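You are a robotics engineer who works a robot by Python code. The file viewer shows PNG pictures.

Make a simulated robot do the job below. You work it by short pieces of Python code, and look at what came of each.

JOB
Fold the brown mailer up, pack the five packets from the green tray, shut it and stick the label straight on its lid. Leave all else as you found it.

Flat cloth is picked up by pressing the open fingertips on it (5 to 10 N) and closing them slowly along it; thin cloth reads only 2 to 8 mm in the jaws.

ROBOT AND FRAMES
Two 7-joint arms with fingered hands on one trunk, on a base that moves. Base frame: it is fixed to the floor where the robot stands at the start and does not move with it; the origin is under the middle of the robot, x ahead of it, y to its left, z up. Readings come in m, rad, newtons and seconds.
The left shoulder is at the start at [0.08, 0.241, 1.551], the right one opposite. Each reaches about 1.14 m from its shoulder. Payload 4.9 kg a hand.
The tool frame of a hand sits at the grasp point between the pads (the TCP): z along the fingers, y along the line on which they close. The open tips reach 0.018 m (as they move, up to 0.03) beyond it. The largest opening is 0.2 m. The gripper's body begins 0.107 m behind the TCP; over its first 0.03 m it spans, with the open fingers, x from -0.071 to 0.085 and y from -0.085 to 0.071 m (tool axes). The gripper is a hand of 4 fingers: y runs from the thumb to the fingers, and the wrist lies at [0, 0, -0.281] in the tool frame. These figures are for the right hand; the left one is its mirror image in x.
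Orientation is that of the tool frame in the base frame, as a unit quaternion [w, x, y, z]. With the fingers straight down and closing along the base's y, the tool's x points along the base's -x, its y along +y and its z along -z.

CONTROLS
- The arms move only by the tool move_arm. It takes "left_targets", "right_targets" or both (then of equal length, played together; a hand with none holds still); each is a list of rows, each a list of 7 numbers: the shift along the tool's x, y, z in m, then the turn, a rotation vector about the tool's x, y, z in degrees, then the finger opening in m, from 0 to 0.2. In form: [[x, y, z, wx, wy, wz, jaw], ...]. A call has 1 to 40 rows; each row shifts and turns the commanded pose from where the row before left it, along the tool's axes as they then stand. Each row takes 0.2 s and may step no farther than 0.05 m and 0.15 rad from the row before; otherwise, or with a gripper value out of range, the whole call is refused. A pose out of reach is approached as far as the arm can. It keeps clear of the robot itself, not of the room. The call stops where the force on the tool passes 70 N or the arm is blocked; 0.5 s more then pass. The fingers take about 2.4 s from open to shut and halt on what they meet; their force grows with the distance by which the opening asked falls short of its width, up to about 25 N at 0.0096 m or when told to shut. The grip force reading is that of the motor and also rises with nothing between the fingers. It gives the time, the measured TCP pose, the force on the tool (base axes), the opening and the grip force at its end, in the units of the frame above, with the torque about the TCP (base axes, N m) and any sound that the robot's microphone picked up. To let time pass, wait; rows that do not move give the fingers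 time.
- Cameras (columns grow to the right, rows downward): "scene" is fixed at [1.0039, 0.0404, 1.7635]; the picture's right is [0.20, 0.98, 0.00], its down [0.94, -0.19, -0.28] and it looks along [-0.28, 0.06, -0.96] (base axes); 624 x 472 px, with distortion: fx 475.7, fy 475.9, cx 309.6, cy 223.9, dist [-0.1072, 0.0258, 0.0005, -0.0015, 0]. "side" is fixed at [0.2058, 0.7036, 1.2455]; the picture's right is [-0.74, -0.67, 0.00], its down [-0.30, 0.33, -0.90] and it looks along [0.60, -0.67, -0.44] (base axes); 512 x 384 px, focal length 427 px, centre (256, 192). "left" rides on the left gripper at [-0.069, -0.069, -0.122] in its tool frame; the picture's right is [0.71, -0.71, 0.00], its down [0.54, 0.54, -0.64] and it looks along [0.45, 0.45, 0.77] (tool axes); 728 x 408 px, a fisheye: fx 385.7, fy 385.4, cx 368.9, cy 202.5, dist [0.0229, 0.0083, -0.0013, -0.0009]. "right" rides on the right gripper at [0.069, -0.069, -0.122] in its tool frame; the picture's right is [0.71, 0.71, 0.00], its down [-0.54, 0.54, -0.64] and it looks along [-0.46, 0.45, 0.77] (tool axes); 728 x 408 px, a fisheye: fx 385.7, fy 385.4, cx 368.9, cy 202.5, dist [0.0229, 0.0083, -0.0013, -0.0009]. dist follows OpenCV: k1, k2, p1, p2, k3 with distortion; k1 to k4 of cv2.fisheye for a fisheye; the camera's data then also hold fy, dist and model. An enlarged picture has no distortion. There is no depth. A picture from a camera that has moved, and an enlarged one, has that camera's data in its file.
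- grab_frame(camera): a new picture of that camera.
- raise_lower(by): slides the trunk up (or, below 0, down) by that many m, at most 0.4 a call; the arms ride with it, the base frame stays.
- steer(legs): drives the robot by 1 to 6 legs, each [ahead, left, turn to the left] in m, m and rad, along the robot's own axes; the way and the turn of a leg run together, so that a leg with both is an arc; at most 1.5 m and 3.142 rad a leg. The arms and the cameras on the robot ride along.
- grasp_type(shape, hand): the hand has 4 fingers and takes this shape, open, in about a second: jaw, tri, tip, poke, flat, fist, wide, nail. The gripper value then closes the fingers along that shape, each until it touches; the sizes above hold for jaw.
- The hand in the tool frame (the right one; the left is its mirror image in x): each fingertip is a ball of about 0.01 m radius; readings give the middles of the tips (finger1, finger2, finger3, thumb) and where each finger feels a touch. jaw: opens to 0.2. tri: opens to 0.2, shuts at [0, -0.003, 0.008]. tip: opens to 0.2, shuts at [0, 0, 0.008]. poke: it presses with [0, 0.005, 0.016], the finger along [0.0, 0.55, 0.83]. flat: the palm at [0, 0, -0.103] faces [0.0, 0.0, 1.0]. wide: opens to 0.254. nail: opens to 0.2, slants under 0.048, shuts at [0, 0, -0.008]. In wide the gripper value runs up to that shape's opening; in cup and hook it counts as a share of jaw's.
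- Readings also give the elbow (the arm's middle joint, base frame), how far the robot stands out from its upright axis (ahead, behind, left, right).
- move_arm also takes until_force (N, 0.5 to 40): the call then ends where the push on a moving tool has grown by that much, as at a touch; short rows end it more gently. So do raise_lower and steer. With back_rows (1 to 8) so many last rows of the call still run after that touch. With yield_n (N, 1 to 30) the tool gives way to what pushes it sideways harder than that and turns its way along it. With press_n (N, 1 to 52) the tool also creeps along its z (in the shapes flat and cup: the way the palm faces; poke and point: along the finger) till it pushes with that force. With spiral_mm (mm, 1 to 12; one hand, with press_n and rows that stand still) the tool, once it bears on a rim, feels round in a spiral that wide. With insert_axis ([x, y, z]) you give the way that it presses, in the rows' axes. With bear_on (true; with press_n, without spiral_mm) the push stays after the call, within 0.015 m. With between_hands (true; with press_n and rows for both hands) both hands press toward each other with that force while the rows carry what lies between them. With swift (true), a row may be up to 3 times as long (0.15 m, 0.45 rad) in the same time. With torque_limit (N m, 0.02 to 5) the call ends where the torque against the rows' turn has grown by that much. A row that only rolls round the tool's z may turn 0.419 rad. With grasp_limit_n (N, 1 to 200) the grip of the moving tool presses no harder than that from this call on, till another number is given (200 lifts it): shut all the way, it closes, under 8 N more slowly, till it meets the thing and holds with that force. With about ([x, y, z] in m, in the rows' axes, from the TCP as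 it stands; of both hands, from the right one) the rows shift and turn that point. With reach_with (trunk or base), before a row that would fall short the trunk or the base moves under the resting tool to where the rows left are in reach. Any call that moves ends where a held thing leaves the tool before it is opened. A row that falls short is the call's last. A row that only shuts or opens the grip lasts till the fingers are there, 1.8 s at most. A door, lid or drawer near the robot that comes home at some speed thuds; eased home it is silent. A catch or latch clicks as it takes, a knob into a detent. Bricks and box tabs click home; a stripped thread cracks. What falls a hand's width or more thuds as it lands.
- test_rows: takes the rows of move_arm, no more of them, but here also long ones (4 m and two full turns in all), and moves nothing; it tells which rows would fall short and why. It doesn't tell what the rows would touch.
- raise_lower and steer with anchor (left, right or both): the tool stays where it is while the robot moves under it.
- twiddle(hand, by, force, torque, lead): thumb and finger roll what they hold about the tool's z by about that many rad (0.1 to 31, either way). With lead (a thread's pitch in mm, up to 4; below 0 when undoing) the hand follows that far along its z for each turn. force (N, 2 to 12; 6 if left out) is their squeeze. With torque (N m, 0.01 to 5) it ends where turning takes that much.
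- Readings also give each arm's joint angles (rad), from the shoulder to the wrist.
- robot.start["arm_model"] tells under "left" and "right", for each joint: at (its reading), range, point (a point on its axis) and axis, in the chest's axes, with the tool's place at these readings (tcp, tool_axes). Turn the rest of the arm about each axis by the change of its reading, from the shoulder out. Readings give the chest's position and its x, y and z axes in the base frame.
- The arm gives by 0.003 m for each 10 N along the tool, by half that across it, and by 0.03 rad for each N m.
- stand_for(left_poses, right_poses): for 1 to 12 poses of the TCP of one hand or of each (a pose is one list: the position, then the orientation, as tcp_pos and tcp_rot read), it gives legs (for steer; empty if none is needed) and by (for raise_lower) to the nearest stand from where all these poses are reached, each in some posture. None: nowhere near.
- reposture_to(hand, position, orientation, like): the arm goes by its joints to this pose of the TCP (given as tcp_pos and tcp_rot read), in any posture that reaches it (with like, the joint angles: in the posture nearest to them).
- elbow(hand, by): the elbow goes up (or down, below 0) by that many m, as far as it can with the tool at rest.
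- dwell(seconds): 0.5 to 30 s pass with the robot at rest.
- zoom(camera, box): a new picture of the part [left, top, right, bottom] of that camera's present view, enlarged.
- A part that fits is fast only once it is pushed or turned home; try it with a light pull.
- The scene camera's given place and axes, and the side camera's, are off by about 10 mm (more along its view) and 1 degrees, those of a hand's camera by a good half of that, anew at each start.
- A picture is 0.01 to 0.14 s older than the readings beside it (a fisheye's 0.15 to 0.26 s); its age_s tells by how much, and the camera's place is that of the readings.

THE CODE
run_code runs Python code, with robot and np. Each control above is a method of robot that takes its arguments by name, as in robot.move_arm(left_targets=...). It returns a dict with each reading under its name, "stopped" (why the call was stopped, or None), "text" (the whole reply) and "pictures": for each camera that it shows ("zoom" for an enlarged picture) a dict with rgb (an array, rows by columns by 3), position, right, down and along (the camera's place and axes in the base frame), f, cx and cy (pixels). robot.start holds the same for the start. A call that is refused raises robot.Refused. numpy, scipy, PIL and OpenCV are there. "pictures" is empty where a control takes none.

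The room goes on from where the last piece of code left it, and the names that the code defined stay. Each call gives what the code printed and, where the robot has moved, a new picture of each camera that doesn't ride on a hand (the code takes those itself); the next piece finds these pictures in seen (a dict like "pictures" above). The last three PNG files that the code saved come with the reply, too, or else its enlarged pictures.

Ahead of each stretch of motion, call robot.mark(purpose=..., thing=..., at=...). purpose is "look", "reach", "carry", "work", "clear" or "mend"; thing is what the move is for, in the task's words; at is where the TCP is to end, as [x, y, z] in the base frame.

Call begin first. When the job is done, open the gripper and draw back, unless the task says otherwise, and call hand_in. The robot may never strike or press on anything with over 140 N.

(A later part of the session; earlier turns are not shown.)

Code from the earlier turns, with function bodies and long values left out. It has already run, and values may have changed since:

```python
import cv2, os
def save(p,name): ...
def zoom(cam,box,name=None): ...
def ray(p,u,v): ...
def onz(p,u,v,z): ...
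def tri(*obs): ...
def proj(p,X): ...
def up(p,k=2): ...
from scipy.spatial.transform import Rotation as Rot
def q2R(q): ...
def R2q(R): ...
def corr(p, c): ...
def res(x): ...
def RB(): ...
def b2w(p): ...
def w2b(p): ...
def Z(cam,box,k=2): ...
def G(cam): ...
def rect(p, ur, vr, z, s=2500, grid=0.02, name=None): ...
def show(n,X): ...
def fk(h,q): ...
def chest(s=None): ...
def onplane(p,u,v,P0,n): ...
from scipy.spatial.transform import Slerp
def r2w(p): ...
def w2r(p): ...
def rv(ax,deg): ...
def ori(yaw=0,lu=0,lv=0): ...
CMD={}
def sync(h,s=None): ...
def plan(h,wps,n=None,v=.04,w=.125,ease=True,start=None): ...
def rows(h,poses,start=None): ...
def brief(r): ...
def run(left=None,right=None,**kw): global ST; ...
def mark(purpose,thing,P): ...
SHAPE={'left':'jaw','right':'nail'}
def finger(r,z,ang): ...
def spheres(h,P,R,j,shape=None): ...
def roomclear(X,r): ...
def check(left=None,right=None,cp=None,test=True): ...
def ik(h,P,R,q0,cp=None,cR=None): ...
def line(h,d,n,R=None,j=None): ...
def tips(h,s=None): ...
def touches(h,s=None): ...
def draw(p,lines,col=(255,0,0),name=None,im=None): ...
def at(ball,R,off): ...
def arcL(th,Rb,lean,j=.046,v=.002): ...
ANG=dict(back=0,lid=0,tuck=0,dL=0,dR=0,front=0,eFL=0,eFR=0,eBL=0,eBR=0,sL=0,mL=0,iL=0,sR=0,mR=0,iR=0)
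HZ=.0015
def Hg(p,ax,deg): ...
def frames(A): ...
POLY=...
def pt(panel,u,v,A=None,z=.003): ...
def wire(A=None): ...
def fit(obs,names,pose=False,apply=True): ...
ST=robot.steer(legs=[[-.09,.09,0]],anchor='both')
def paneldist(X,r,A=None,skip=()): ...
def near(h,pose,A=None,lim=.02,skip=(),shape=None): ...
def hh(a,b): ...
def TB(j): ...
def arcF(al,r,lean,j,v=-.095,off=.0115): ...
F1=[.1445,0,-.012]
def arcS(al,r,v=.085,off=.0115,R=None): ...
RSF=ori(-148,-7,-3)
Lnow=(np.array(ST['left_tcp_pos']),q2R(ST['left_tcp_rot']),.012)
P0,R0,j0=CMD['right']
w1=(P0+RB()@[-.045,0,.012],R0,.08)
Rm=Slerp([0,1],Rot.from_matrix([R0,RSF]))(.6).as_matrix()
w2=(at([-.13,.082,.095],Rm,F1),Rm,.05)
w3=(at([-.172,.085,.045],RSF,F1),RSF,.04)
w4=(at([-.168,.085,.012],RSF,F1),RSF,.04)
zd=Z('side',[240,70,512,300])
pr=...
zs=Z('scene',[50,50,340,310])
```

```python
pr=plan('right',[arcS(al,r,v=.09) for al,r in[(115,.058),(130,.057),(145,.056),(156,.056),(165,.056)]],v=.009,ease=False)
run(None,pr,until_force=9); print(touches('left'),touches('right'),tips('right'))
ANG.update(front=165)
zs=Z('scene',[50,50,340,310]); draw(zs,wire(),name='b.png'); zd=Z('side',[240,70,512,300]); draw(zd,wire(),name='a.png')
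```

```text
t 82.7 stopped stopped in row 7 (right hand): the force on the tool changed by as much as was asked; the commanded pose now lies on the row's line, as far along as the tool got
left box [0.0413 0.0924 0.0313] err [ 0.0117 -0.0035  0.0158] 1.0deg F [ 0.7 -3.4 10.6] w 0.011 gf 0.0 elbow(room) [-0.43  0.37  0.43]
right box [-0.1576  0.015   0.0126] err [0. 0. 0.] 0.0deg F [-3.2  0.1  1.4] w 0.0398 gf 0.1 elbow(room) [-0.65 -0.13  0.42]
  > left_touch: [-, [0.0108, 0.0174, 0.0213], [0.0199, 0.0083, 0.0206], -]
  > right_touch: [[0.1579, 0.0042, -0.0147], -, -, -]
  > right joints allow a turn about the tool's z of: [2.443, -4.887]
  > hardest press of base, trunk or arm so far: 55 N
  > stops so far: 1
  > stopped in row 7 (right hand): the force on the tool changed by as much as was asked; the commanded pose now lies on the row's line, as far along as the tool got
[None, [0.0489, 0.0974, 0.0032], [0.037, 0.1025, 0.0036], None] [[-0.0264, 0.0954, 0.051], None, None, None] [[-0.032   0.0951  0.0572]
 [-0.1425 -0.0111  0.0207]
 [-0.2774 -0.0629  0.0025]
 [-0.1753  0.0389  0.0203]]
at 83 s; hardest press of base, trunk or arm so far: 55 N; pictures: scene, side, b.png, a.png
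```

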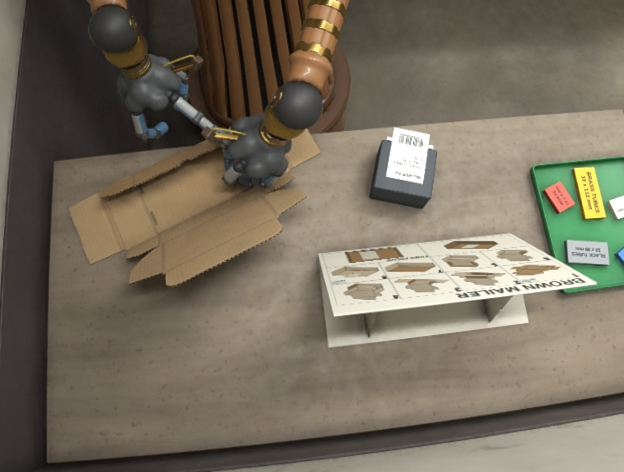

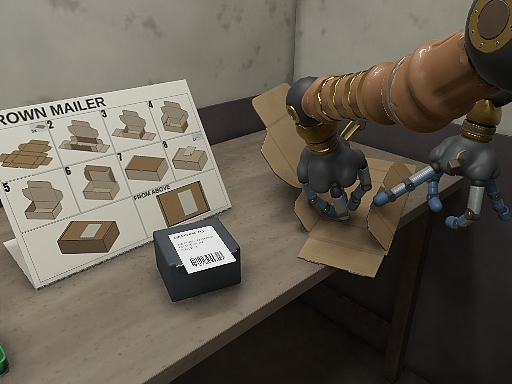

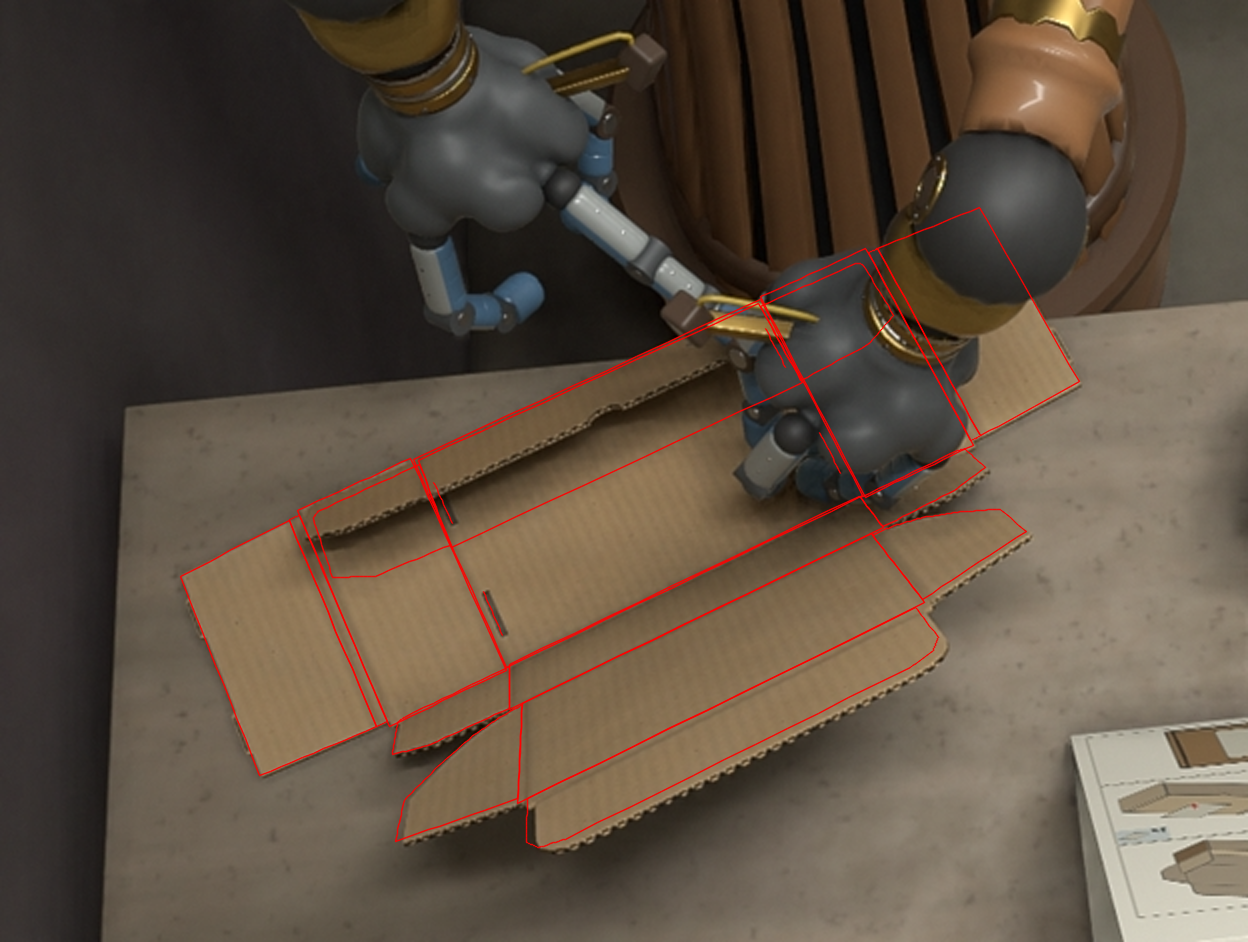

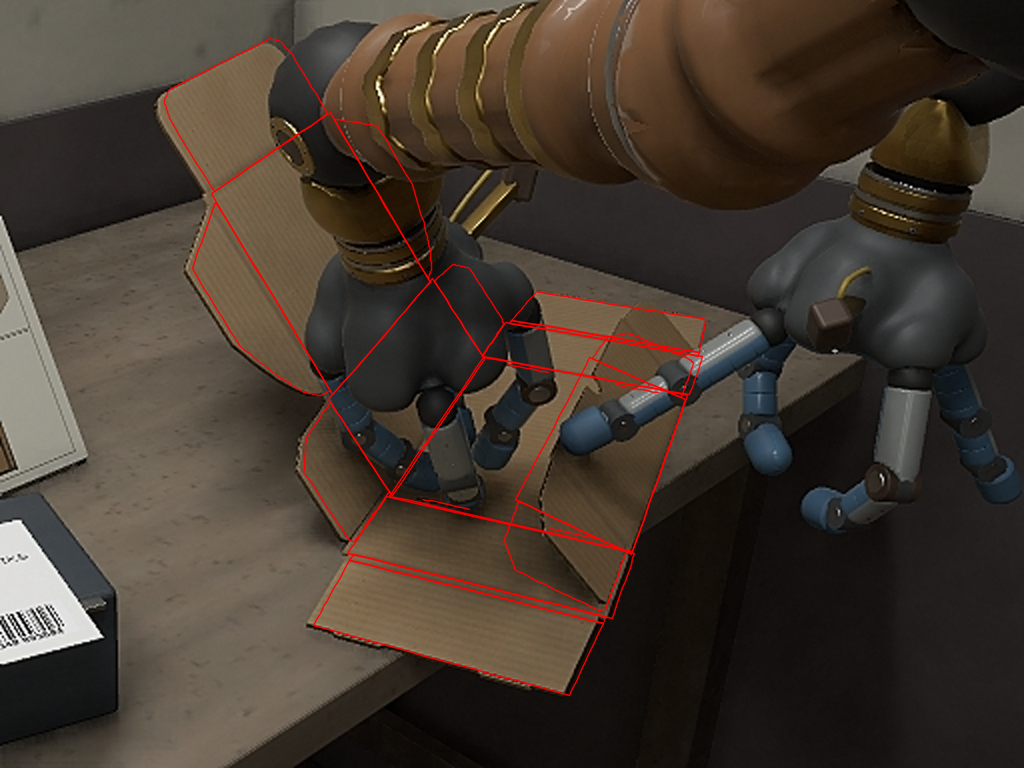

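```python
sync('left')
pl=line('left',[-.003,0,-.011],3)
run(pl)
pr=plan('right',[arcS(134,.064,v=.092),arcS(141,.063,v=.092)],n=3,ease=False)
run(None,pr+[pr[-1]]*2); print(touches('left'),touches('right'),tips('right'))
zd=Z('side',[240,70,512,300]); ANG.update(front=141); draw(zd,wire(),name='a.png')
```

```text
t 83.8 stopped None
left box [0.0398 0.096  0.0235] err [0.0004 0.0039 0.0032] 0.5deg F [ 2.   6.9 22.6] w 0.0128 gf 0.1 elbow(room) [-0.43  0.38  0.43]
right box [-0.1545  0.0169  0.0136] err [0.0025 0.0027 0.001 ] 0.8deg F [-3.3 -1.   2.7] w 0.0398 gf 0.1 elbow(room) [-0.65 -0.13  0.42]
  > left_touch: [-, [0.0025, 0.0121, 0.0182], [0.0107, 0.0048, 0.0174], -]
  > right_touch: [[0.1571, 0.0039, -0.0142], -, -, -]
  > left joints allow a turn about the tool's z of: [4.189, -2.094]
  > hardest press of base, trunk or arm so far: 55 N
  > stops so far: 1
t 85.3 stopped None
left box [0.0407 0.0953 0.0251] err [0.0015 0.0035 0.0048] 0.3deg F [ 0.2  4.3 25.1] w 0.0118 gf 0.1 elbow(room) [-0.43  0.38  0.43]
right box [-0.1535  0.0187  0.0196] err [0.0001 0.0023 0.0003] 0.4deg F [-4.  -0.4  1. ] w 0.0398 gf 0.0 elbow(room) [-0.64 -0.13  0.42]
  > left_mean force: [-0.3, 4.5, 24.89]
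  > left_touch: [-, [0.0047, 0.012, 0.0193], [0.012, 0.0066, 0.0184], -]
  > right_mean force: [-4.85, -2.02, 1.49]
  > right_touch: [[0.1562, 0.0027, -0.0132], -, -, -]
  > right joints allow a turn about the tool's z of: [2.443, -4.887]
  > hardest press of base, trunk or arm so far: 55 N
  > stops so far: 1
[None, [0.0464, 0.0946, 0.0026], [0.0386, 0.0994, 0.0026], None] [[-0.0221, 0.0979, 0.0522], None, None, None] [[-0.0274  0.0978  0.0568]
 [-0.1386 -0.0075  0.0277]
 [-0.2747 -0.0573  0.0133]
 [-0.1706  0.043   0.0274]]
at 85 s; hardest press of base, trunk or arm so far: 55 N; pictures: scene, side, a.png
```

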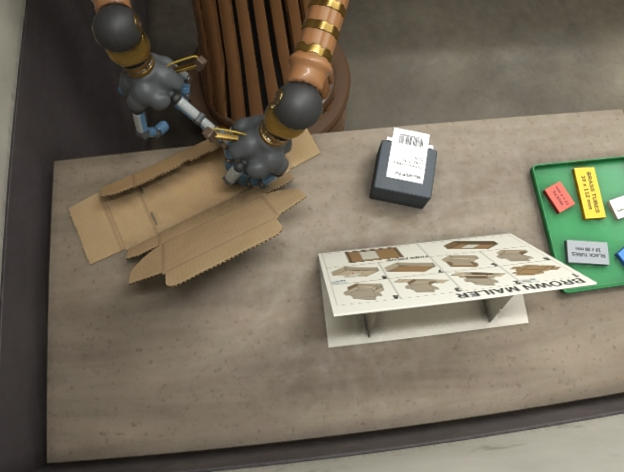

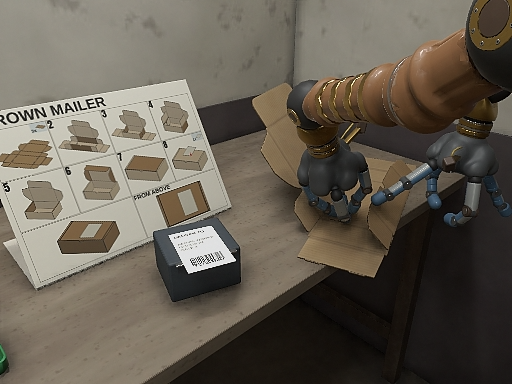

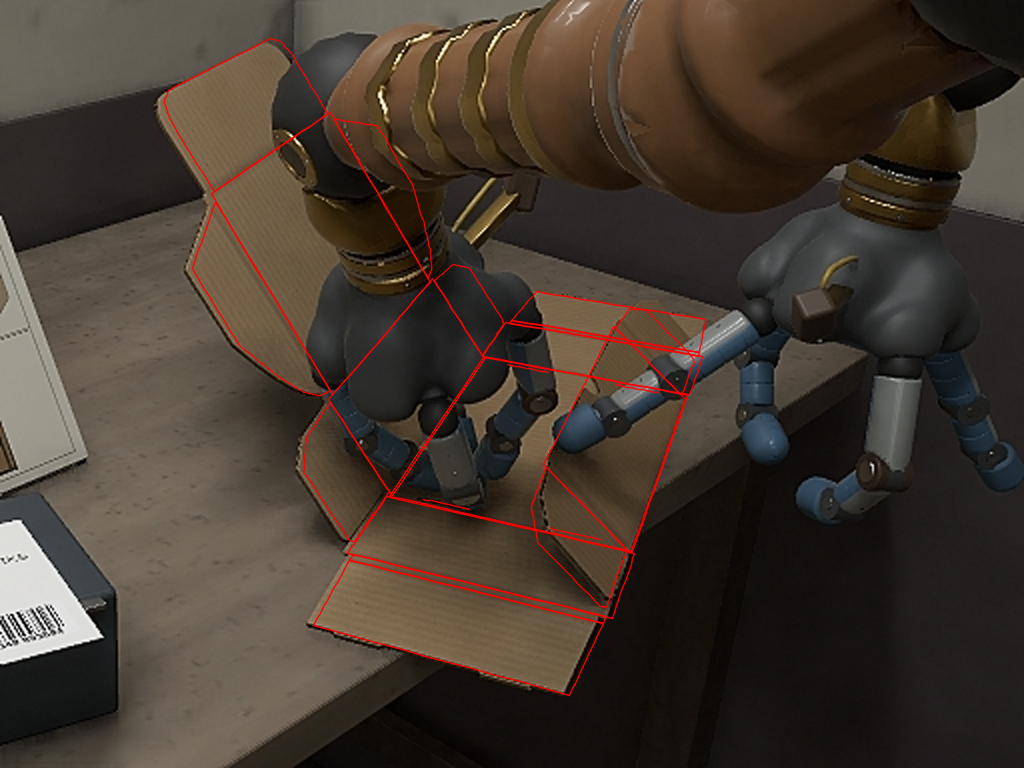

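```python
r=robot.dwell(seconds=5); print([l for l in r['text'].split('\n') if 'force' in l])
pr=plan('right',[arcS(al,r_,v=.092) for al,r_ in[(120,.063),(100,.062),(80,.063),(62,.066)]],v=.02)
mark('clear','brown mailer',pr[-1][0])
run(None,pr); print(touches('left'),touches('right'),tips('right'))
ANG.update(front=72,back=50)
zs=Z('scene',[50,50,340,310]); draw(zs,wire(),name='b.png'); zd=Z('side',[240,70,512,300]); draw(zd,wire(),name='a.png')
```

```text
['left_contact_force: [0.1, 2.4, 26.5]', 'left_mean force: [-0.17, 2.85, 27.05]', 'left_gripper_force: 0.0', 'right_contact_force: [-2.5, -1.1, 1.7]', 'right_mean force: [-3.71, -1.23, 1.79]', 'right_gripper_force: 0.1']
t 92.0 stopped None
left box [0.0394 0.0953 0.0262] err [0.0002 0.0031 0.0059] 0.2deg F [ 0.2  3.  27.4] w 0.0118 gf 0.0 elbow(room) [-0.43  0.38  0.43]
right box [-0.234   0.0191  0.0275] err [0.0023 0.0033 0.0039] 1.0deg F [-1.5 -1.   4.7] w 0.0398 gf 0.0 elbow(room) [-0.71 -0.15  0.44]
  > left_touch: [-, [0.006, 0.0148, 0.0179], [0.0132, 0.0063, 0.0193], -]
  > right_touch: [[0.1657, 0.0059, -0.0247], -, -, -]
  > right joints allow a turn about the tool's z of: [1.396, -5.061]
  > hardest press of base, trunk or arm so far: 55 N
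  > stops so far: 1
[None, [0.0472, 0.097, 0.0036], [0.0364, 0.0998, 0.0026], None] [[-0.094, 0.098, 0.0753], None, None, None] [[-0.1058  0.0978  0.0712]
 [-0.2196 -0.0073  0.0357]
 [-0.356  -0.0553  0.0189]
 [-0.2509  0.0436  0.0351]]
at 92 s; hardest press of base, trunk or arm so far: 55 N; pictures: scene, side, b.png, a.png
```

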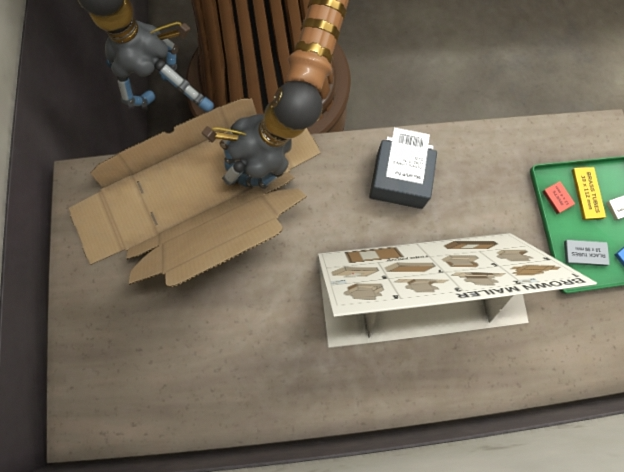

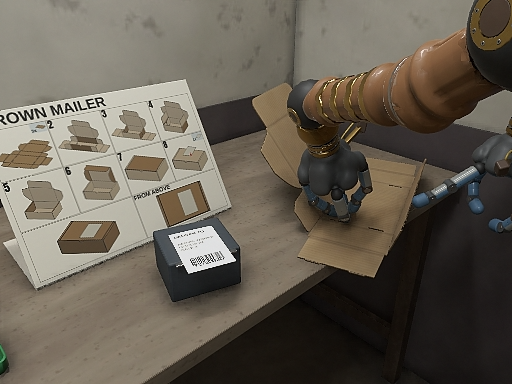

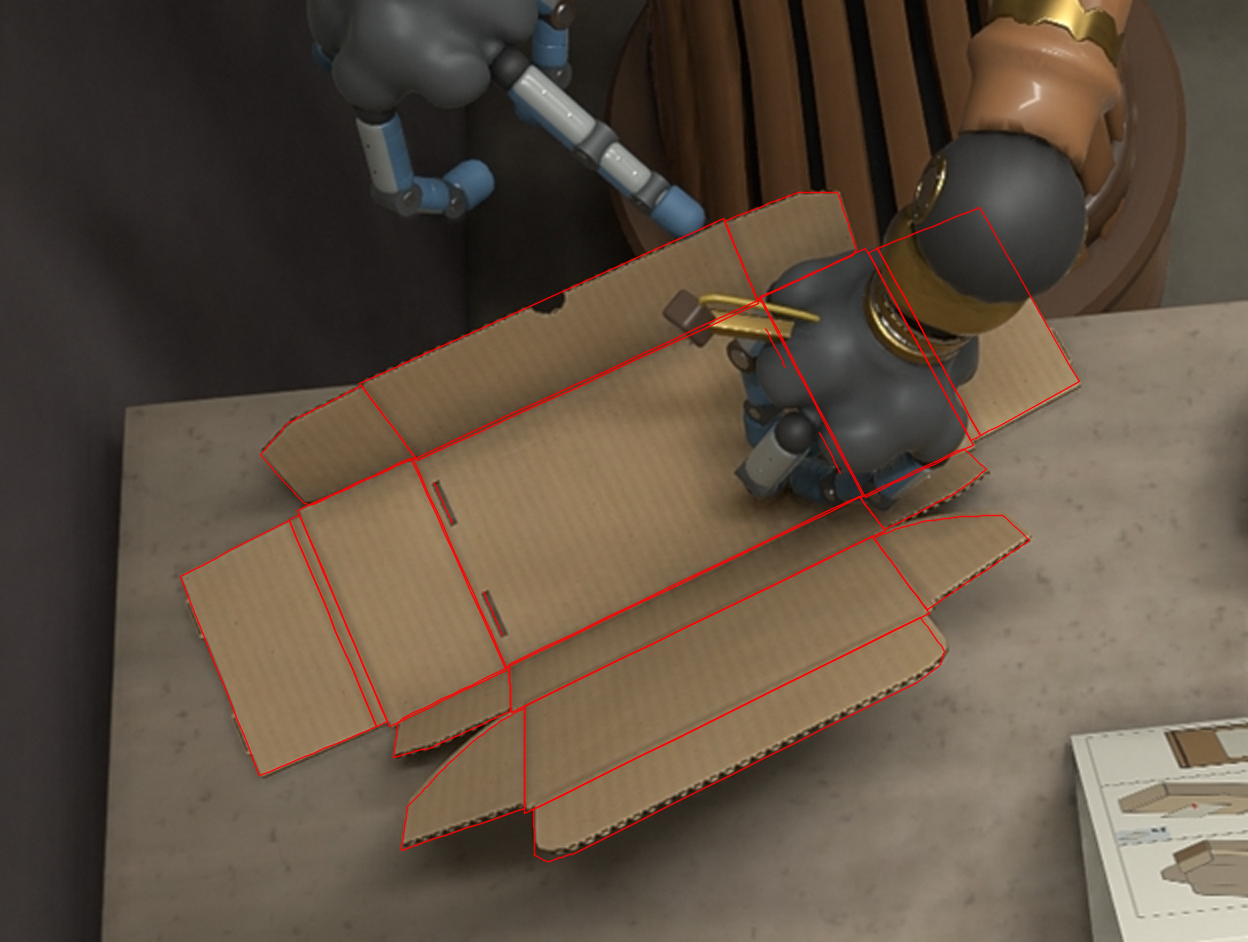

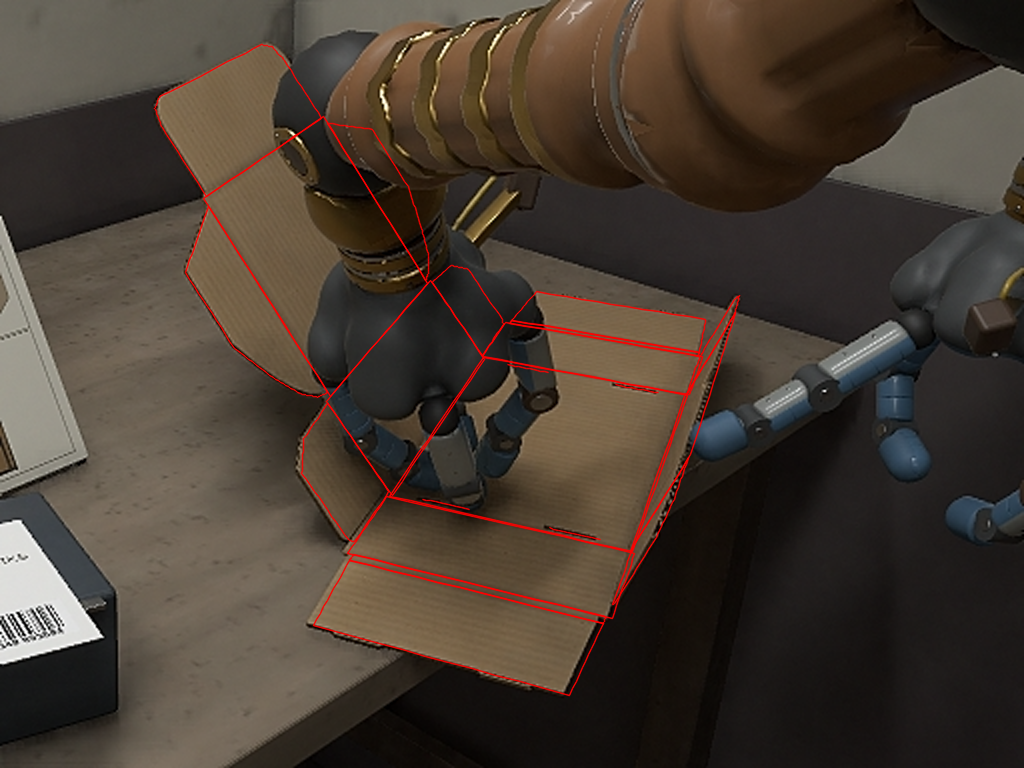

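```python
import time
def fing(r,z,ang):
    b=np.array([.057,-.109]); t=np.array([r,z]); dip=t-.025*np.array([np.sin(ang),np.cos(ang)])
    d=dip-b; L=min(np.linalg.norm(d),.1039); e=d/np.linalg.norm(d); a=(.062**2-.042**2+L*L)/(2*L); hh_=np.sqrt(max(.062**2-a*a,0))
    return b,b+a*e+hh_*np.array([e[1],-e[0]]),dip,t
def fpose(j,shape,k):
    if shape in('nail','tip') and k in(0,2): return .1435,-.012,.72
    if shape=='nail' and j<.048: return j/2+.01,-.008,-.9
    if j>.2: return j/2+.01,.008-.017*((j-.2)/.054)**1.5,.12+.5*(j-.2)/.054
    return j/2+.01,.008,-.55+3.35*j
def spheres(h,P,R,j,shape=None,dense=False):
    shape=shape or SHAPE[h]; sx=1 if h=='right' else -1; S=[]
    for k,dv in enumerate([(sx,0),(0,1),(-sx,0),(0,-1)]):
        b,pip,dip,t=fing(*fpose(j,shape,k))
        F=[(b,.013),((b+pip)/2,.012),(pip,.015),((pip+dip)/2,.011),(dip,.012),(t,.011)]
        if dense: F+=[(b+(pip-b)*s,.012) for s in(.17,.33,.67,.83)]+[(pip+(dip-pip)*s,.011) for s in(.25,.75)]+[(dip+(t-dip)*s,.011) for s in(.33,.67)]
        S+=[[dv[0]*p[0],dv[1]*p[0],p[1],r] for p,r in F]+[[dv[0]*.05,dv[1]*.05,-.13,.021]]
    S+=[[0,0,-.14,.05],[0,0,-.195,.033],[0,0,-.235,.04],[0,0,-.281,.055],[sx*.069,-.069,-.122,.018]]
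    S=np.array(S); return P+S[:,:3]@R.T,S[:,3]
def drawhand(p,h,im=None,pose=None):
    im=p['rgb'].copy() if im is None else im
    X,r=spheres(h,*(pose or (np.array(ST[h+'_tcp_pos']),q2R(ST[h+'_tcp_rot']),CMD[h][2])))
    for x_,r_,uv in zip(X,r,proj(p,X)):
        d=(x_-p['position'])@p['along']
        if d>.02 and np.abs(uv).max()<5000: cv2.circle(im,tuple(np.round(uv).astype(int)),int(p['f']*r_/d),(0,255,0),1,cv2.LINE_AA)
    return im
save(drawhand(zd,'right',drawhand(zd,'left')),'a.png'); save(drawhand(zs,'right',drawhand(zs,'left')),'b.png')
def rows(h,poses,start=None):
    P,R,_=start or CMD[h]; out=[]; mx=.254 if SHAPE[h]=='wide' else .2
    for P2,R2,j in poses:
        out.append([*map(float,R.T@(P2-P)),*map(float,np.degrees(Rot.from_matrix(R.T@R2).as_rotvec())),float(np.clip(j,0,mx))]); P,R=P2,R2
    return out
```

```text
at 92 s; hardest press of base, trunk or arm so far: 55 N; pictures: a.png, b.png
```

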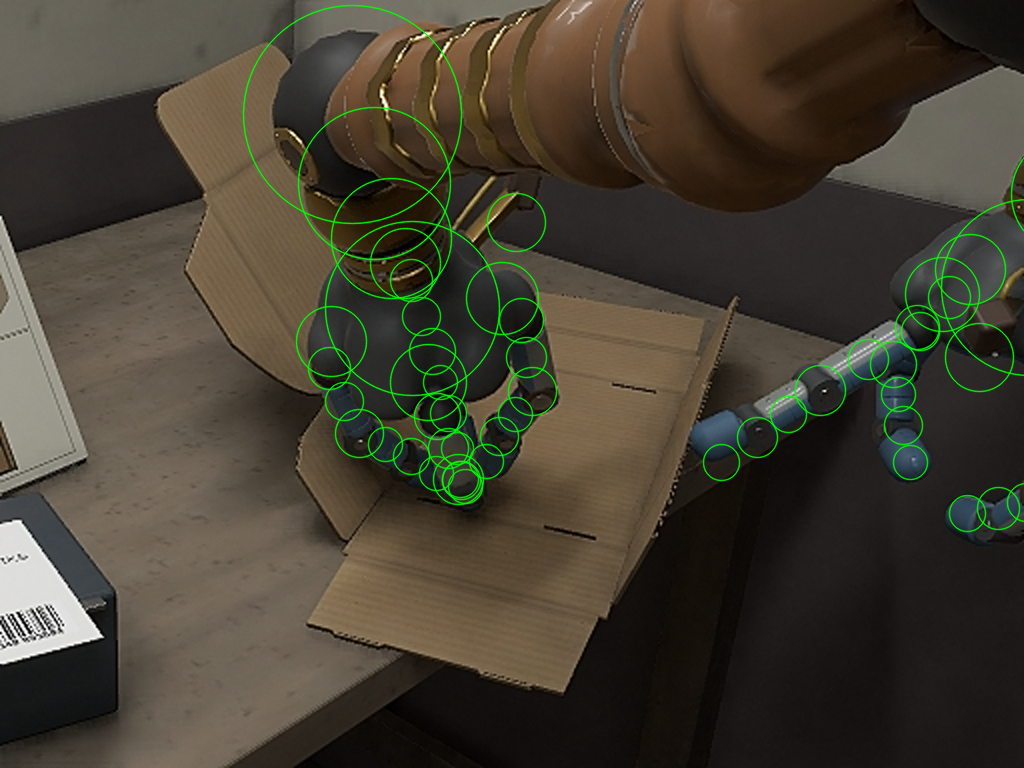

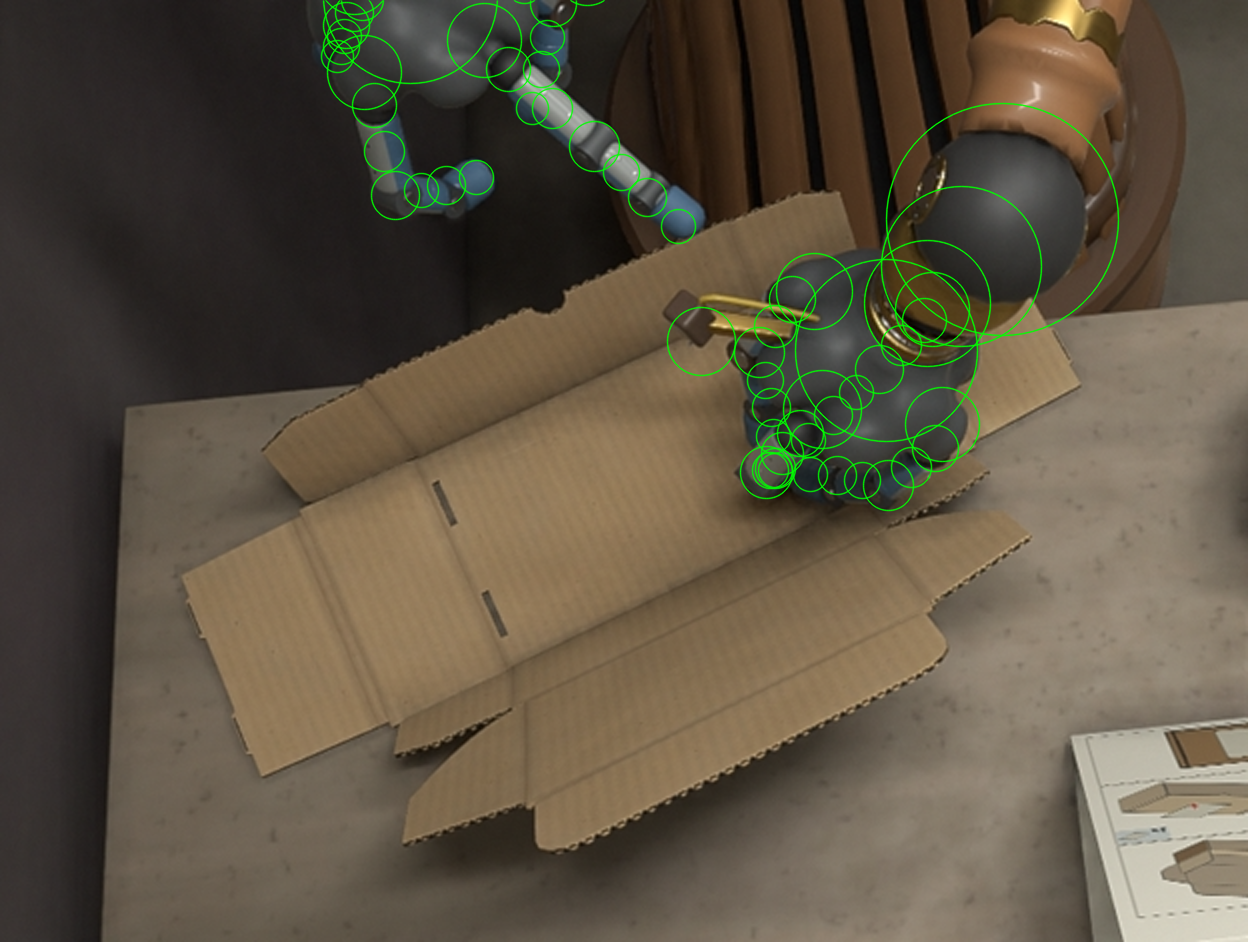

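```python
_sp=spheres
def spheres(h,P,R,j,shape=None,dense=False):
    X,r=_sp(h,P,R,j,shape,dense); sx=1 if h=='right' else -1
    X[-1]=P+R@[sx*.069,-.069,-.132]; r[-1]=.016; r[-2]=.045
    E=np.array([[a*.031,b*.031,-.128] for a in(1,-1) for b in(1,-1)])
    return np.vstack([X,P+E@R.T]),np.r_[r,[.024]*4]
ANG.update(front=73,back=55)
P0,R0,j0=CMD['right']
pr=plan('right',[(P0+RB()@[-.018,0,.02],R0,.05),(b2w([-.245,-.02,.1]),ori(-115,-5,0),.12),(b2w([-.17,-.07,.165]),ori(-65,0,0),.19)],n=14)
pl=plan('left',[(b2w([.025,.105,.065]),CMD['left'][1],.012),(b2w([.005,.16,.125]),ori(-110,0,16),.07),(b2w([.005,.205,.135]),ori(-180,0,0),.19)],n=len(pr))
pr=plan('right',[(P0+RB()@[-.018,0,.02],R0,.05),(b2w([-.245,-.02,.1]),ori(-115,-5,0),.12),(b2w([-.17,-.07,.165]),ori(-65,0,0),.19)],n=len(pl))
print([near('left',a,lim=.008) for a in pl]); print([near('right',a,lim=.008) for a in pr]); check(pl,pr)
print(near('left',(*pl[-1][:2],.254),lim=.03,shape='wide'),near('right',(*pr[-1][:2],.254),lim=.03,shape='wide'),hh((*pl[-1][:2],.254),(*pr[-1][:2],.254)))
```

```text
[{}, {}, {}, {}, {}, {}, {}, {}, {}, {}, {}, {}, {}, {}, {}, {}, {}, {}, {}, {}, {}]
[{}, {}, {}, {}, {}, {}, {}, {}, {}, {}, {}, {}, {}, {}, {}, {}, {}, {}, {}, {}, {}]
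rows 21 {('left', 'table'): (0.019, 0), 'hands': (0.101, 0)}
  q end {'left': array([-0.55,  0.11, -0.01,  1.57,  0.  , -1.68, -0.73]), 'right': array([ 0.26, -0.24,  0.03,  2.  ,  0.01, -1.76, -1.  ])}
  test: every row is in reach
left fingertips at the last pose, as now bent (base frame): [[0.519, 0.08, 0.902], [0.538, 0.068, 0.902], [0.549, 0.088, 0.902], [0.53, 0.099, 0.902]]
right fingertips at the last pose, as now bent (base frame): [[0.348, -0.109, 0.966], [0.469, -0.208, 0.952], [0.538, -0.336, 0.956], [0.423, -0.246, 0.953]]
{'dL': (0.025, 19)} {} 0.078
at 92 s; hardest press of base, trunk or arm so far: 55 N; pictures: scene, side
```

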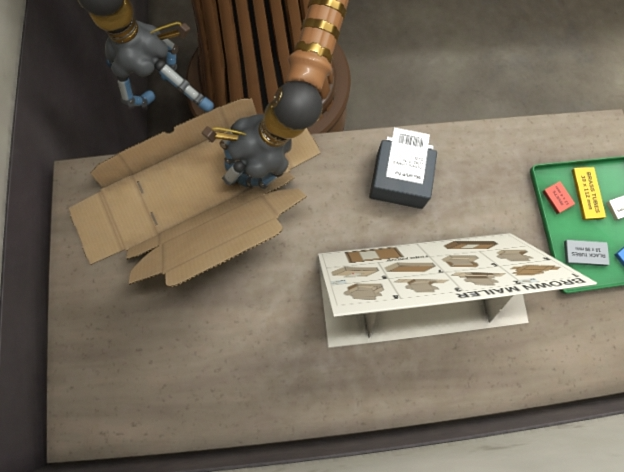

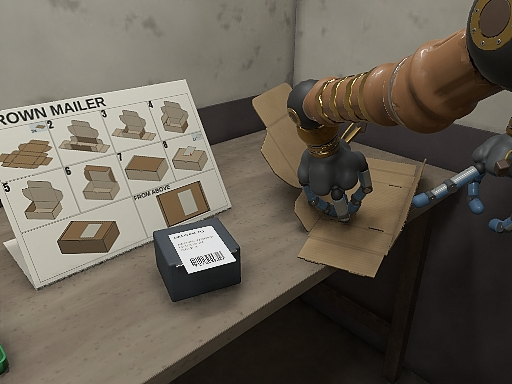

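```python
pl2=[tuple(CMD['left'])]*2+pl
mark('reach','brown mailer',pl[-1][0])
run(pl2,pr)
try:
    ST=robot.grasp_type(shape='wide',hand='both')
except robot.Refused as e:
    print(e); robot.grasp_type(shape='wide',hand='left'); ST=robot.grasp_type(shape='wide',hand='right')
SHAPE.update(left='wide',right='wide'); CMD['left'][2]=CMD['right'][2]=.254; brief(ST); print(ST['left_fingertips'],ST['right_fingertips'])
zs=Z('scene',[50,50,340,310]); draw(zs,wire(),name='b.png'); zd=Z('side',[240,70,512,300]); save(drawhand(zd,'right',drawhand(zd,'left',draw(zd,wire()))),'a.png')
zl=up(G('left')); draw(zl,wire(),name='c.png')
```

```text
t 97.2 stopped None
left box [0.004  0.2083 0.1304] err [-0.0018  0.0029 -0.0046] 0.2deg F [0.  0.1 0.3] w 0.133 gf 0.1 elbow(room) [-0.51  0.39  0.41]
right box [-0.1659 -0.0672  0.1657] err [0.0032 0.0038 0.0007] 1.5deg F [-0.9  0.7  0.1] w 0.1858 gf 0.0 elbow(room) [-0.6  -0.24  0.44]
  > left joints allow a turn about the tool's z of: [2.269, -3.665]
  > right joints allow a turn about the tool's z of: [3.84, -3.316]
  > hardest press of base, trunk or arm so far: 55 N
  > stops so far: 1
no such shape or hand
t 99.2 stopped None
left box [0.0041 0.2084 0.1302] err [-0.0018  0.003  -0.0048] 0.2deg F [-0.4 -0.4 -0.2] w 0.2528 gf 0.2 elbow(room) [-0.51  0.39  0.41]
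right box [-0.1658 -0.0672  0.1657] err [0.0033 0.0038 0.0007] 1.5deg F [-0.   0.9  0.3] w 0.2327 gf 0.0 elbow(room) [-0.6  -0.24  0.44]
  > hardest press of base, trunk or arm so far: 55 N
  > stops so far: 1
[[-0.1381, 0.0006, -0.009], [0.0002, 0.1379, -0.0092], [0.1379, 0.0, -0.0096], [0.0007, -0.1373, -0.0118]] [[0.1395, -0.0003, -0.0071], [-0.0001, 0.1376, -0.0089], [-0.1366, 0.0003, -0.0056], [0.0001, -0.136, -0.0115]]
at 101 s; hardest press of base, trunk or arm so far: 55 N; pictures: scene, side, b.png, a.png, c.png
```

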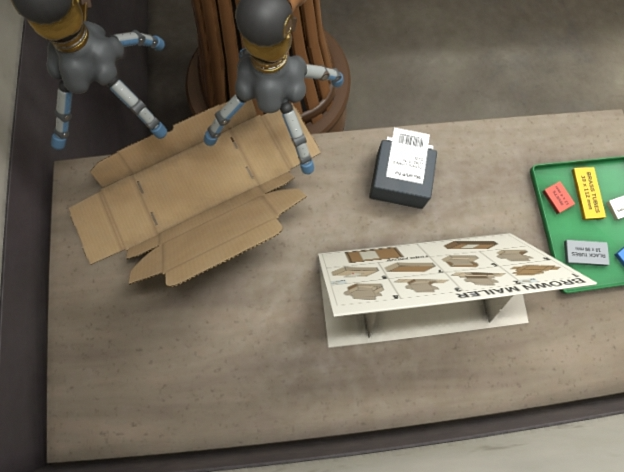

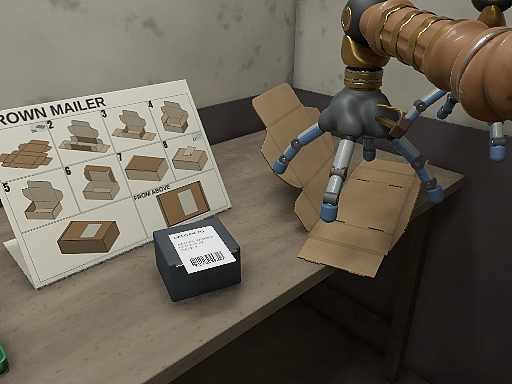

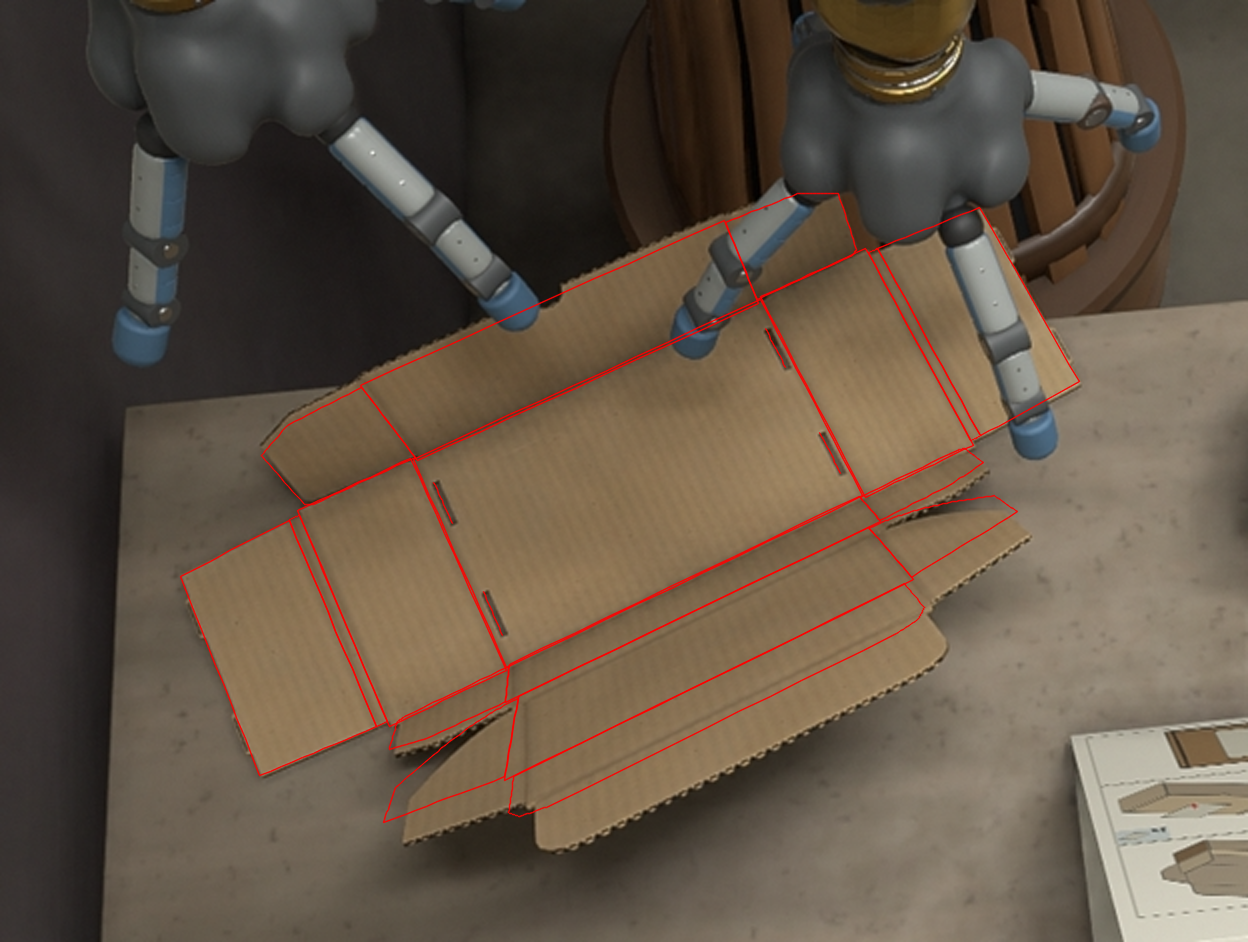

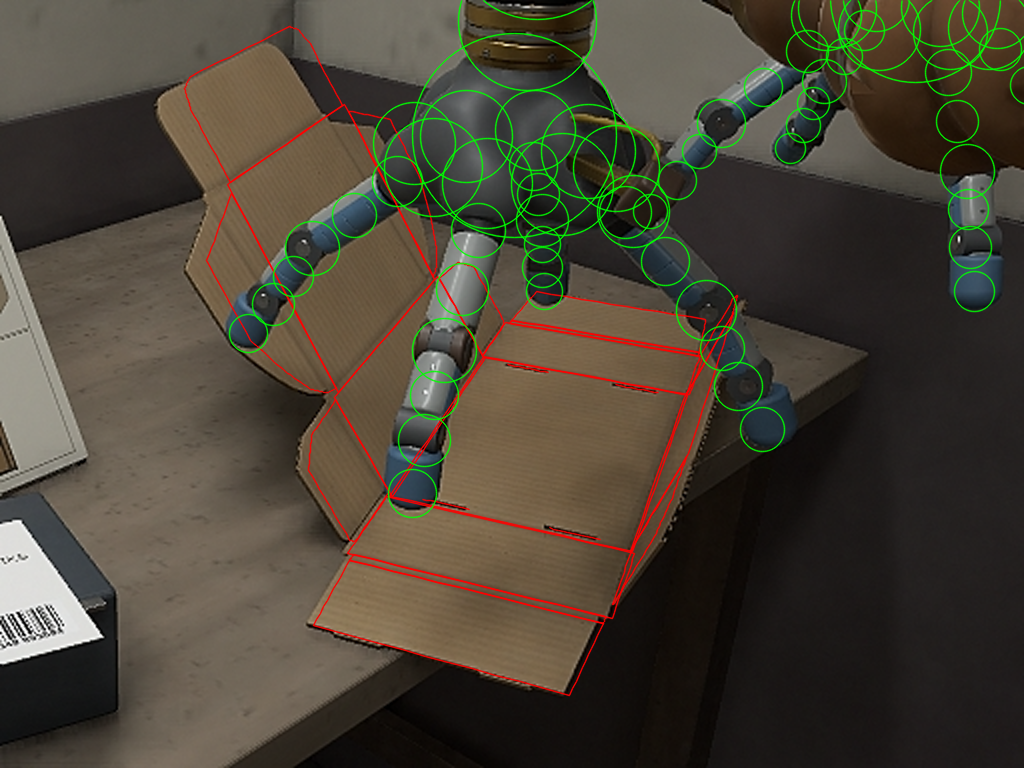

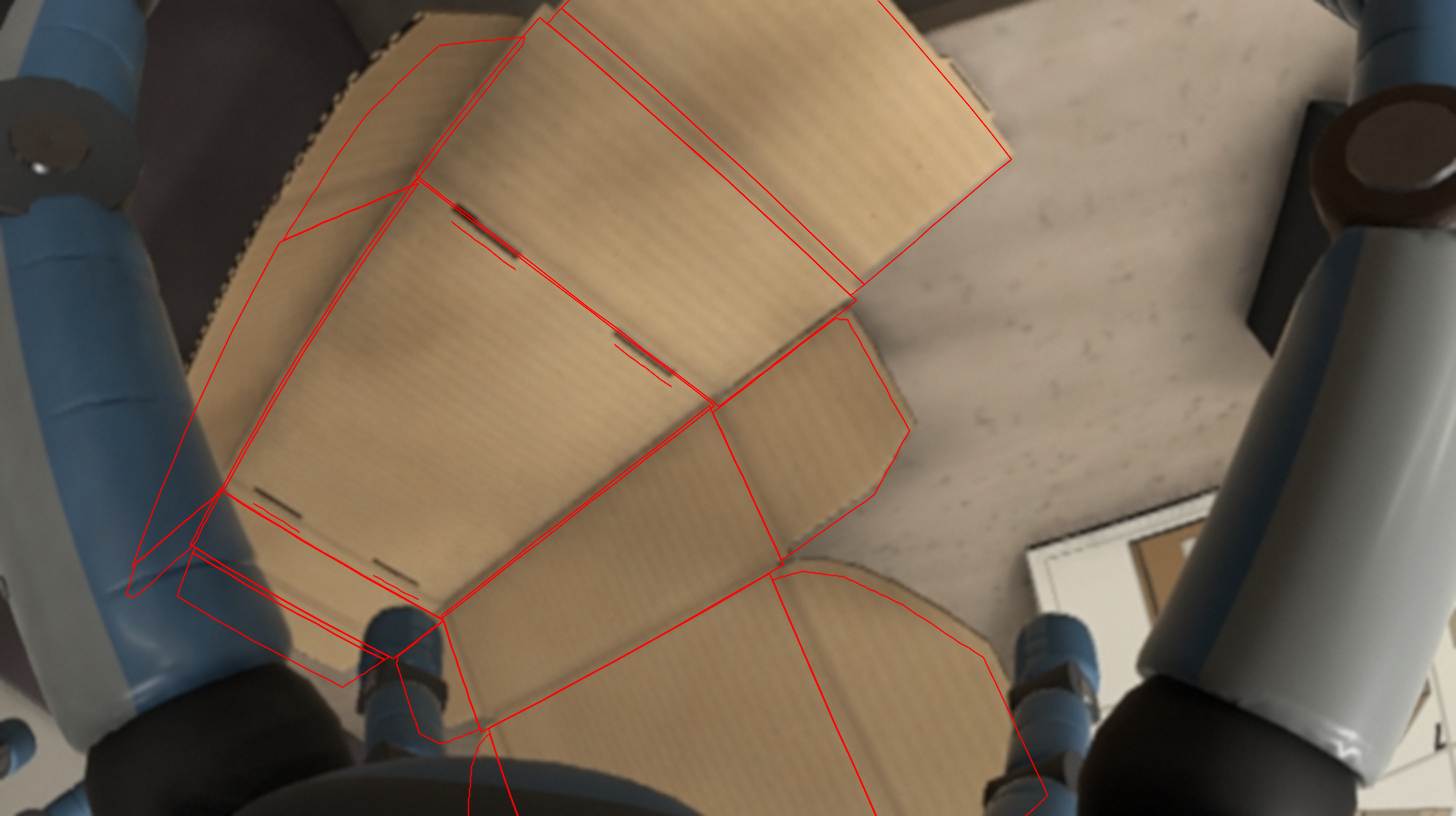

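```python
sync('left');sync('right'); ANG.update(front=69,back=50,lid=2.5)
def near(h,pose,A=None,lim=.02,skip=(),shape=None):
    X,r=spheres(h,*pose,shape=shape,dense=True); return {k:(v[0],NAMES[v[1]]) for k,v in paneldist(X,r,A,skip).items() if v[0]<lim}
NAMES=[f+n for f in('f1','f2','f3','th') for n in('base','prox','pip','mid','dip','tip','p1','p2','p3','p4','m1','m2','d1','d2','lobe')]+['body','neck','neck2','wrist','cam']+['lobe']*4
A=dict(ANG,front=87,back=87,lid=2)
for P_,lv,j in[([0,-.175,.021],0,.158),([-.004,-.168,.021],0,.162),([0,-.16,.04],-12,.16),([0,-.15,.055],-22,.16),([0,-.142,.068],-33,.16)]:
    a=(b2w(P_),ori(0,0,lv),j); print(P_,lv,near('right',a,A,.012),round(roomclear(*spheres('right',*a))['wall'],3))
```

```text
[0, -0.175, 0.021] 0 {'base': (-0.001, 'f2tip'), 'dR': (0.005, 'f3p2'), 'eBR': (-0.002, 'f3dip'), 'eFR': (-0.002, 'f1dip'), 'sR': (0.004, 'f1tip'), 'iR': (-0.001, 'thtip')} 0.074
[-0.004, -0.168, 0.021] 0 {'base': (-0.001, 'f2tip'), 'dR': (0.003, 'f3prox'), 'eBR': (-0.004, 'f3dip'), 'eFR': (0.003, 'f1pip'), 'sR': (0.002, 'f3tip'), 'iR': (-0.001, 'thtip')} 0.079
[0, -0.16, 0.04] -12 {'dR': (-0.0, 'f3prox'), 'eBR': (-0.002, 'f3dip'), 'eFR': (-0.002, 'f1dip'), 'iR': (-0.001, 'thtip')} 0.064
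[0, -0.15, 0.055] -22 {'dR': (-0.002, 'f3p3'), 'eBR': (-0.003, 'f3dip'), 'eFR': (-0.003, 'f1dip'), 'iR': (-0.0, 'thtip')} 0.056
[0, -0.142, 0.068] -33 {'back': (0.01, 'f3tip'), 'front': (0.01, 'f1tip'), 'dR': (-0.002, 'f3p3'), 'eBR': (-0.002, 'f3d2'), 'eFR': (-0.002, 'f1d2'), 'sR': (0.007, 'thtip'), 'mR': (0.002, 'thtip'), 'iR': (-0.002, 'thtip')} 0.023
at 101 s; hardest press of base, trunk or arm so far: 55 N; pictures: none, as the robot has not moved
```

```python
from scipy.optimize import minimize
PP_={k:np.array(v,float) for k,v in POLY.items()}
def pdist(Y,M,k):
    Q=(Y-M[:3,3])@M[:3,:3]; a=PP_[k]; e=np.roll(a,-1,0)-a; D=Q[:,None,:2]-a
    t=np.clip((D*e).sum(2)/(e*e).sum(1),0,1); d2=np.linalg.norm(D-t[...,None]*e,axis=2).min(1)
    cr=e[:,0]*D[...,1]-e[:,1]*D[...,0]; d2[(cr>=0).all(1)|(cr<=0).all(1)]=0
    return np.hypot(d2,Q[:,2]-HZ)-HZ
LEN=dict(back=.236,front=.236,lid=.22,tuck=.21,dL=.14,dR=.14,eFL=.07,eFR=.07,eBL=.07,eBR=.07,sL=.155,sR=.155,mL=.148,mR=.148,iL=.148,iR=.148)
AREA={k:abs(cv2.contourArea((v*1000).astype(np.float32)))/1e6 for k,v in PP_.items()}; CEN={k:np.r_[v.mean(0),HZ,1] for k,v in PP_.items()}
def sim(posesL,posesR,names,A0,MX,panels,sub=3,verbose=1,extra=None):
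    A=dict(A0); MX=dict(MX); n=max(len(posesL),len(posesR)); out=[]
    pL=list(posesL)+[posesL[-1]]*(n-len(posesL)); pR=list(posesR)+[posesR[-1]]*(n-len(posesR)); prev=None
    for i in range(n):
        X1,r1=spheres('left',*pL[i],dense=True); X2,r2=spheres('right',*pR[i],dense=True); Yn=w2b(np.vstack([X1,X2])); r=np.r_[r1,r2]
        ns=1 if prev is None else max(1,int(np.abs(Yn-prev).max()/.004))
        for s in range(1,ns+1):
            Y=Yn if prev is None else prev+(Yn-prev)*s/ns
            F0=frames(A); idx={k:np.where(pdist(Y,F0[k],k)-r<.03)[0] for k in panels}
            def E(x):
                B=dict(A); B.update(zip(names,x)); F=frames(B); e=0
                for nm,th in zip(names,x):
                    My=.62*LEN[nm]; mx=max(MX.get(nm,0),0); t0=.515*mx if mx>15 else 0; rg=np.radians(max(mx-t0,15)); d=abs(np.radians(th-t0))
                    e+=My*(d*d/(2*rg) if d<rg else d-rg/2)+.002*max(0,th-135)**2
                for k in POLY: e+=5.5*AREA[k]*(F[k]@CEN[k])[2]
                for k,ii in idx.items():
                    if len(ii): e+=1000*(np.minimum(pdist(Y[ii],F[k],k)-r[ii],0)**2).sum()
                if extra: e+=extra(F,B)
                return e*1000
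            x0=np.array([A[k] for k in names],float)
            o=minimize(E,x0,method='L-BFGS-B',bounds=[(a-7,a+7) for a in x0],options=dict(maxiter=25,eps=1e-3)); A.update(zip(names,map(float,o.x)))
            for k in names: MX[k]=max(MX.get(k,0),A[k])
        prev=Yn; out.append(dict(A))
        if verbose and (i%verbose==0 or i==n-1):
            F=frames(A); c=[]
            for k in panels:
                d=pdist(Y,F[k],k)-r
                if d.min()<0: j=int(d.argmin()); c.append(k+':'+('L' if j<len(r1) else 'R')+NAMES[j%len(r1)])
            print(i,{k:round(A[k]) for k in names},c)
    return out,MX
RHo=ori(0,0,0); RE=ori(-180,0,0)
pr=plan('right',[(b2w([-.07,-.15,.14]),ori(-25,0,0),.254),(b2w([.006,-.176,.09]),RHo,.254),(b2w([.008,-.176,.035]),RHo,.254),(b2w([.004,-.174,.028]),RHo,.215),(b2w([0,-.172,.021]),RHo,.185)],v=.03)
Lp=tuple(CMD['left'])
t=time.time(); o1,MX1=sim([Lp],pr,['front','back','eFR','eBR'],ANG,dict(front=135,back=131),['front','back','eFR','eBR','dR']); print(time.time()-t)
```

```text
0 {'front': 69, 'back': 50, 'eFR': 0, 'eBR': 0} []
1 {'front': 69, 'back': 50, 'eFR': 0, 'eBR': 0} []
2 {'front': 69, 'back': 50, 'eFR': 0, 'eBR': 0} []
3 {'front': 69, 'back': 50, 'eFR': 0, 'eBR': 0} []
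4 {'front': 69, 'back': 50, 'eFR': 0, 'eBR': 0} []
5 {'front': 69, 'back': 50, 'eFR': 0, 'eBR': 0} []
6 {'front': 69, 'back': 50, 'eFR': 0, 'eBR': 0} []
7 {'front': 69, 'back': 50, 'eFR': 0, 'eBR': 0} []
8 {'front': 69, 'back': 50, 'eFR': 0, 'eBR': 0} []
9 {'front': 69, 'back': 50, 'eFR': 0, 'eBR': 0} []
10 {'front': 69, 'back': 50, 'eFR': 0, 'eBR': 0} []
11 {'front': 69, 'back': 50, 'eFR': 0, 'eBR': 0} []
12 {'front': 71, 'back': 52, 'eFR': 1, 'eBR': 0} ['eFR:Rf1m2', 'eBR:Rf3dip']
13 {'front': 82, 'back': 81, 'eFR': 7, 'eBR': 9} ['eFR:Rf1pip', 'eBR:Rf3pip']
2.0696215629577637
at 101 s; hardest press of base, trunk or arm so far: 55 N; pictures: none, as the robot has not moved
```

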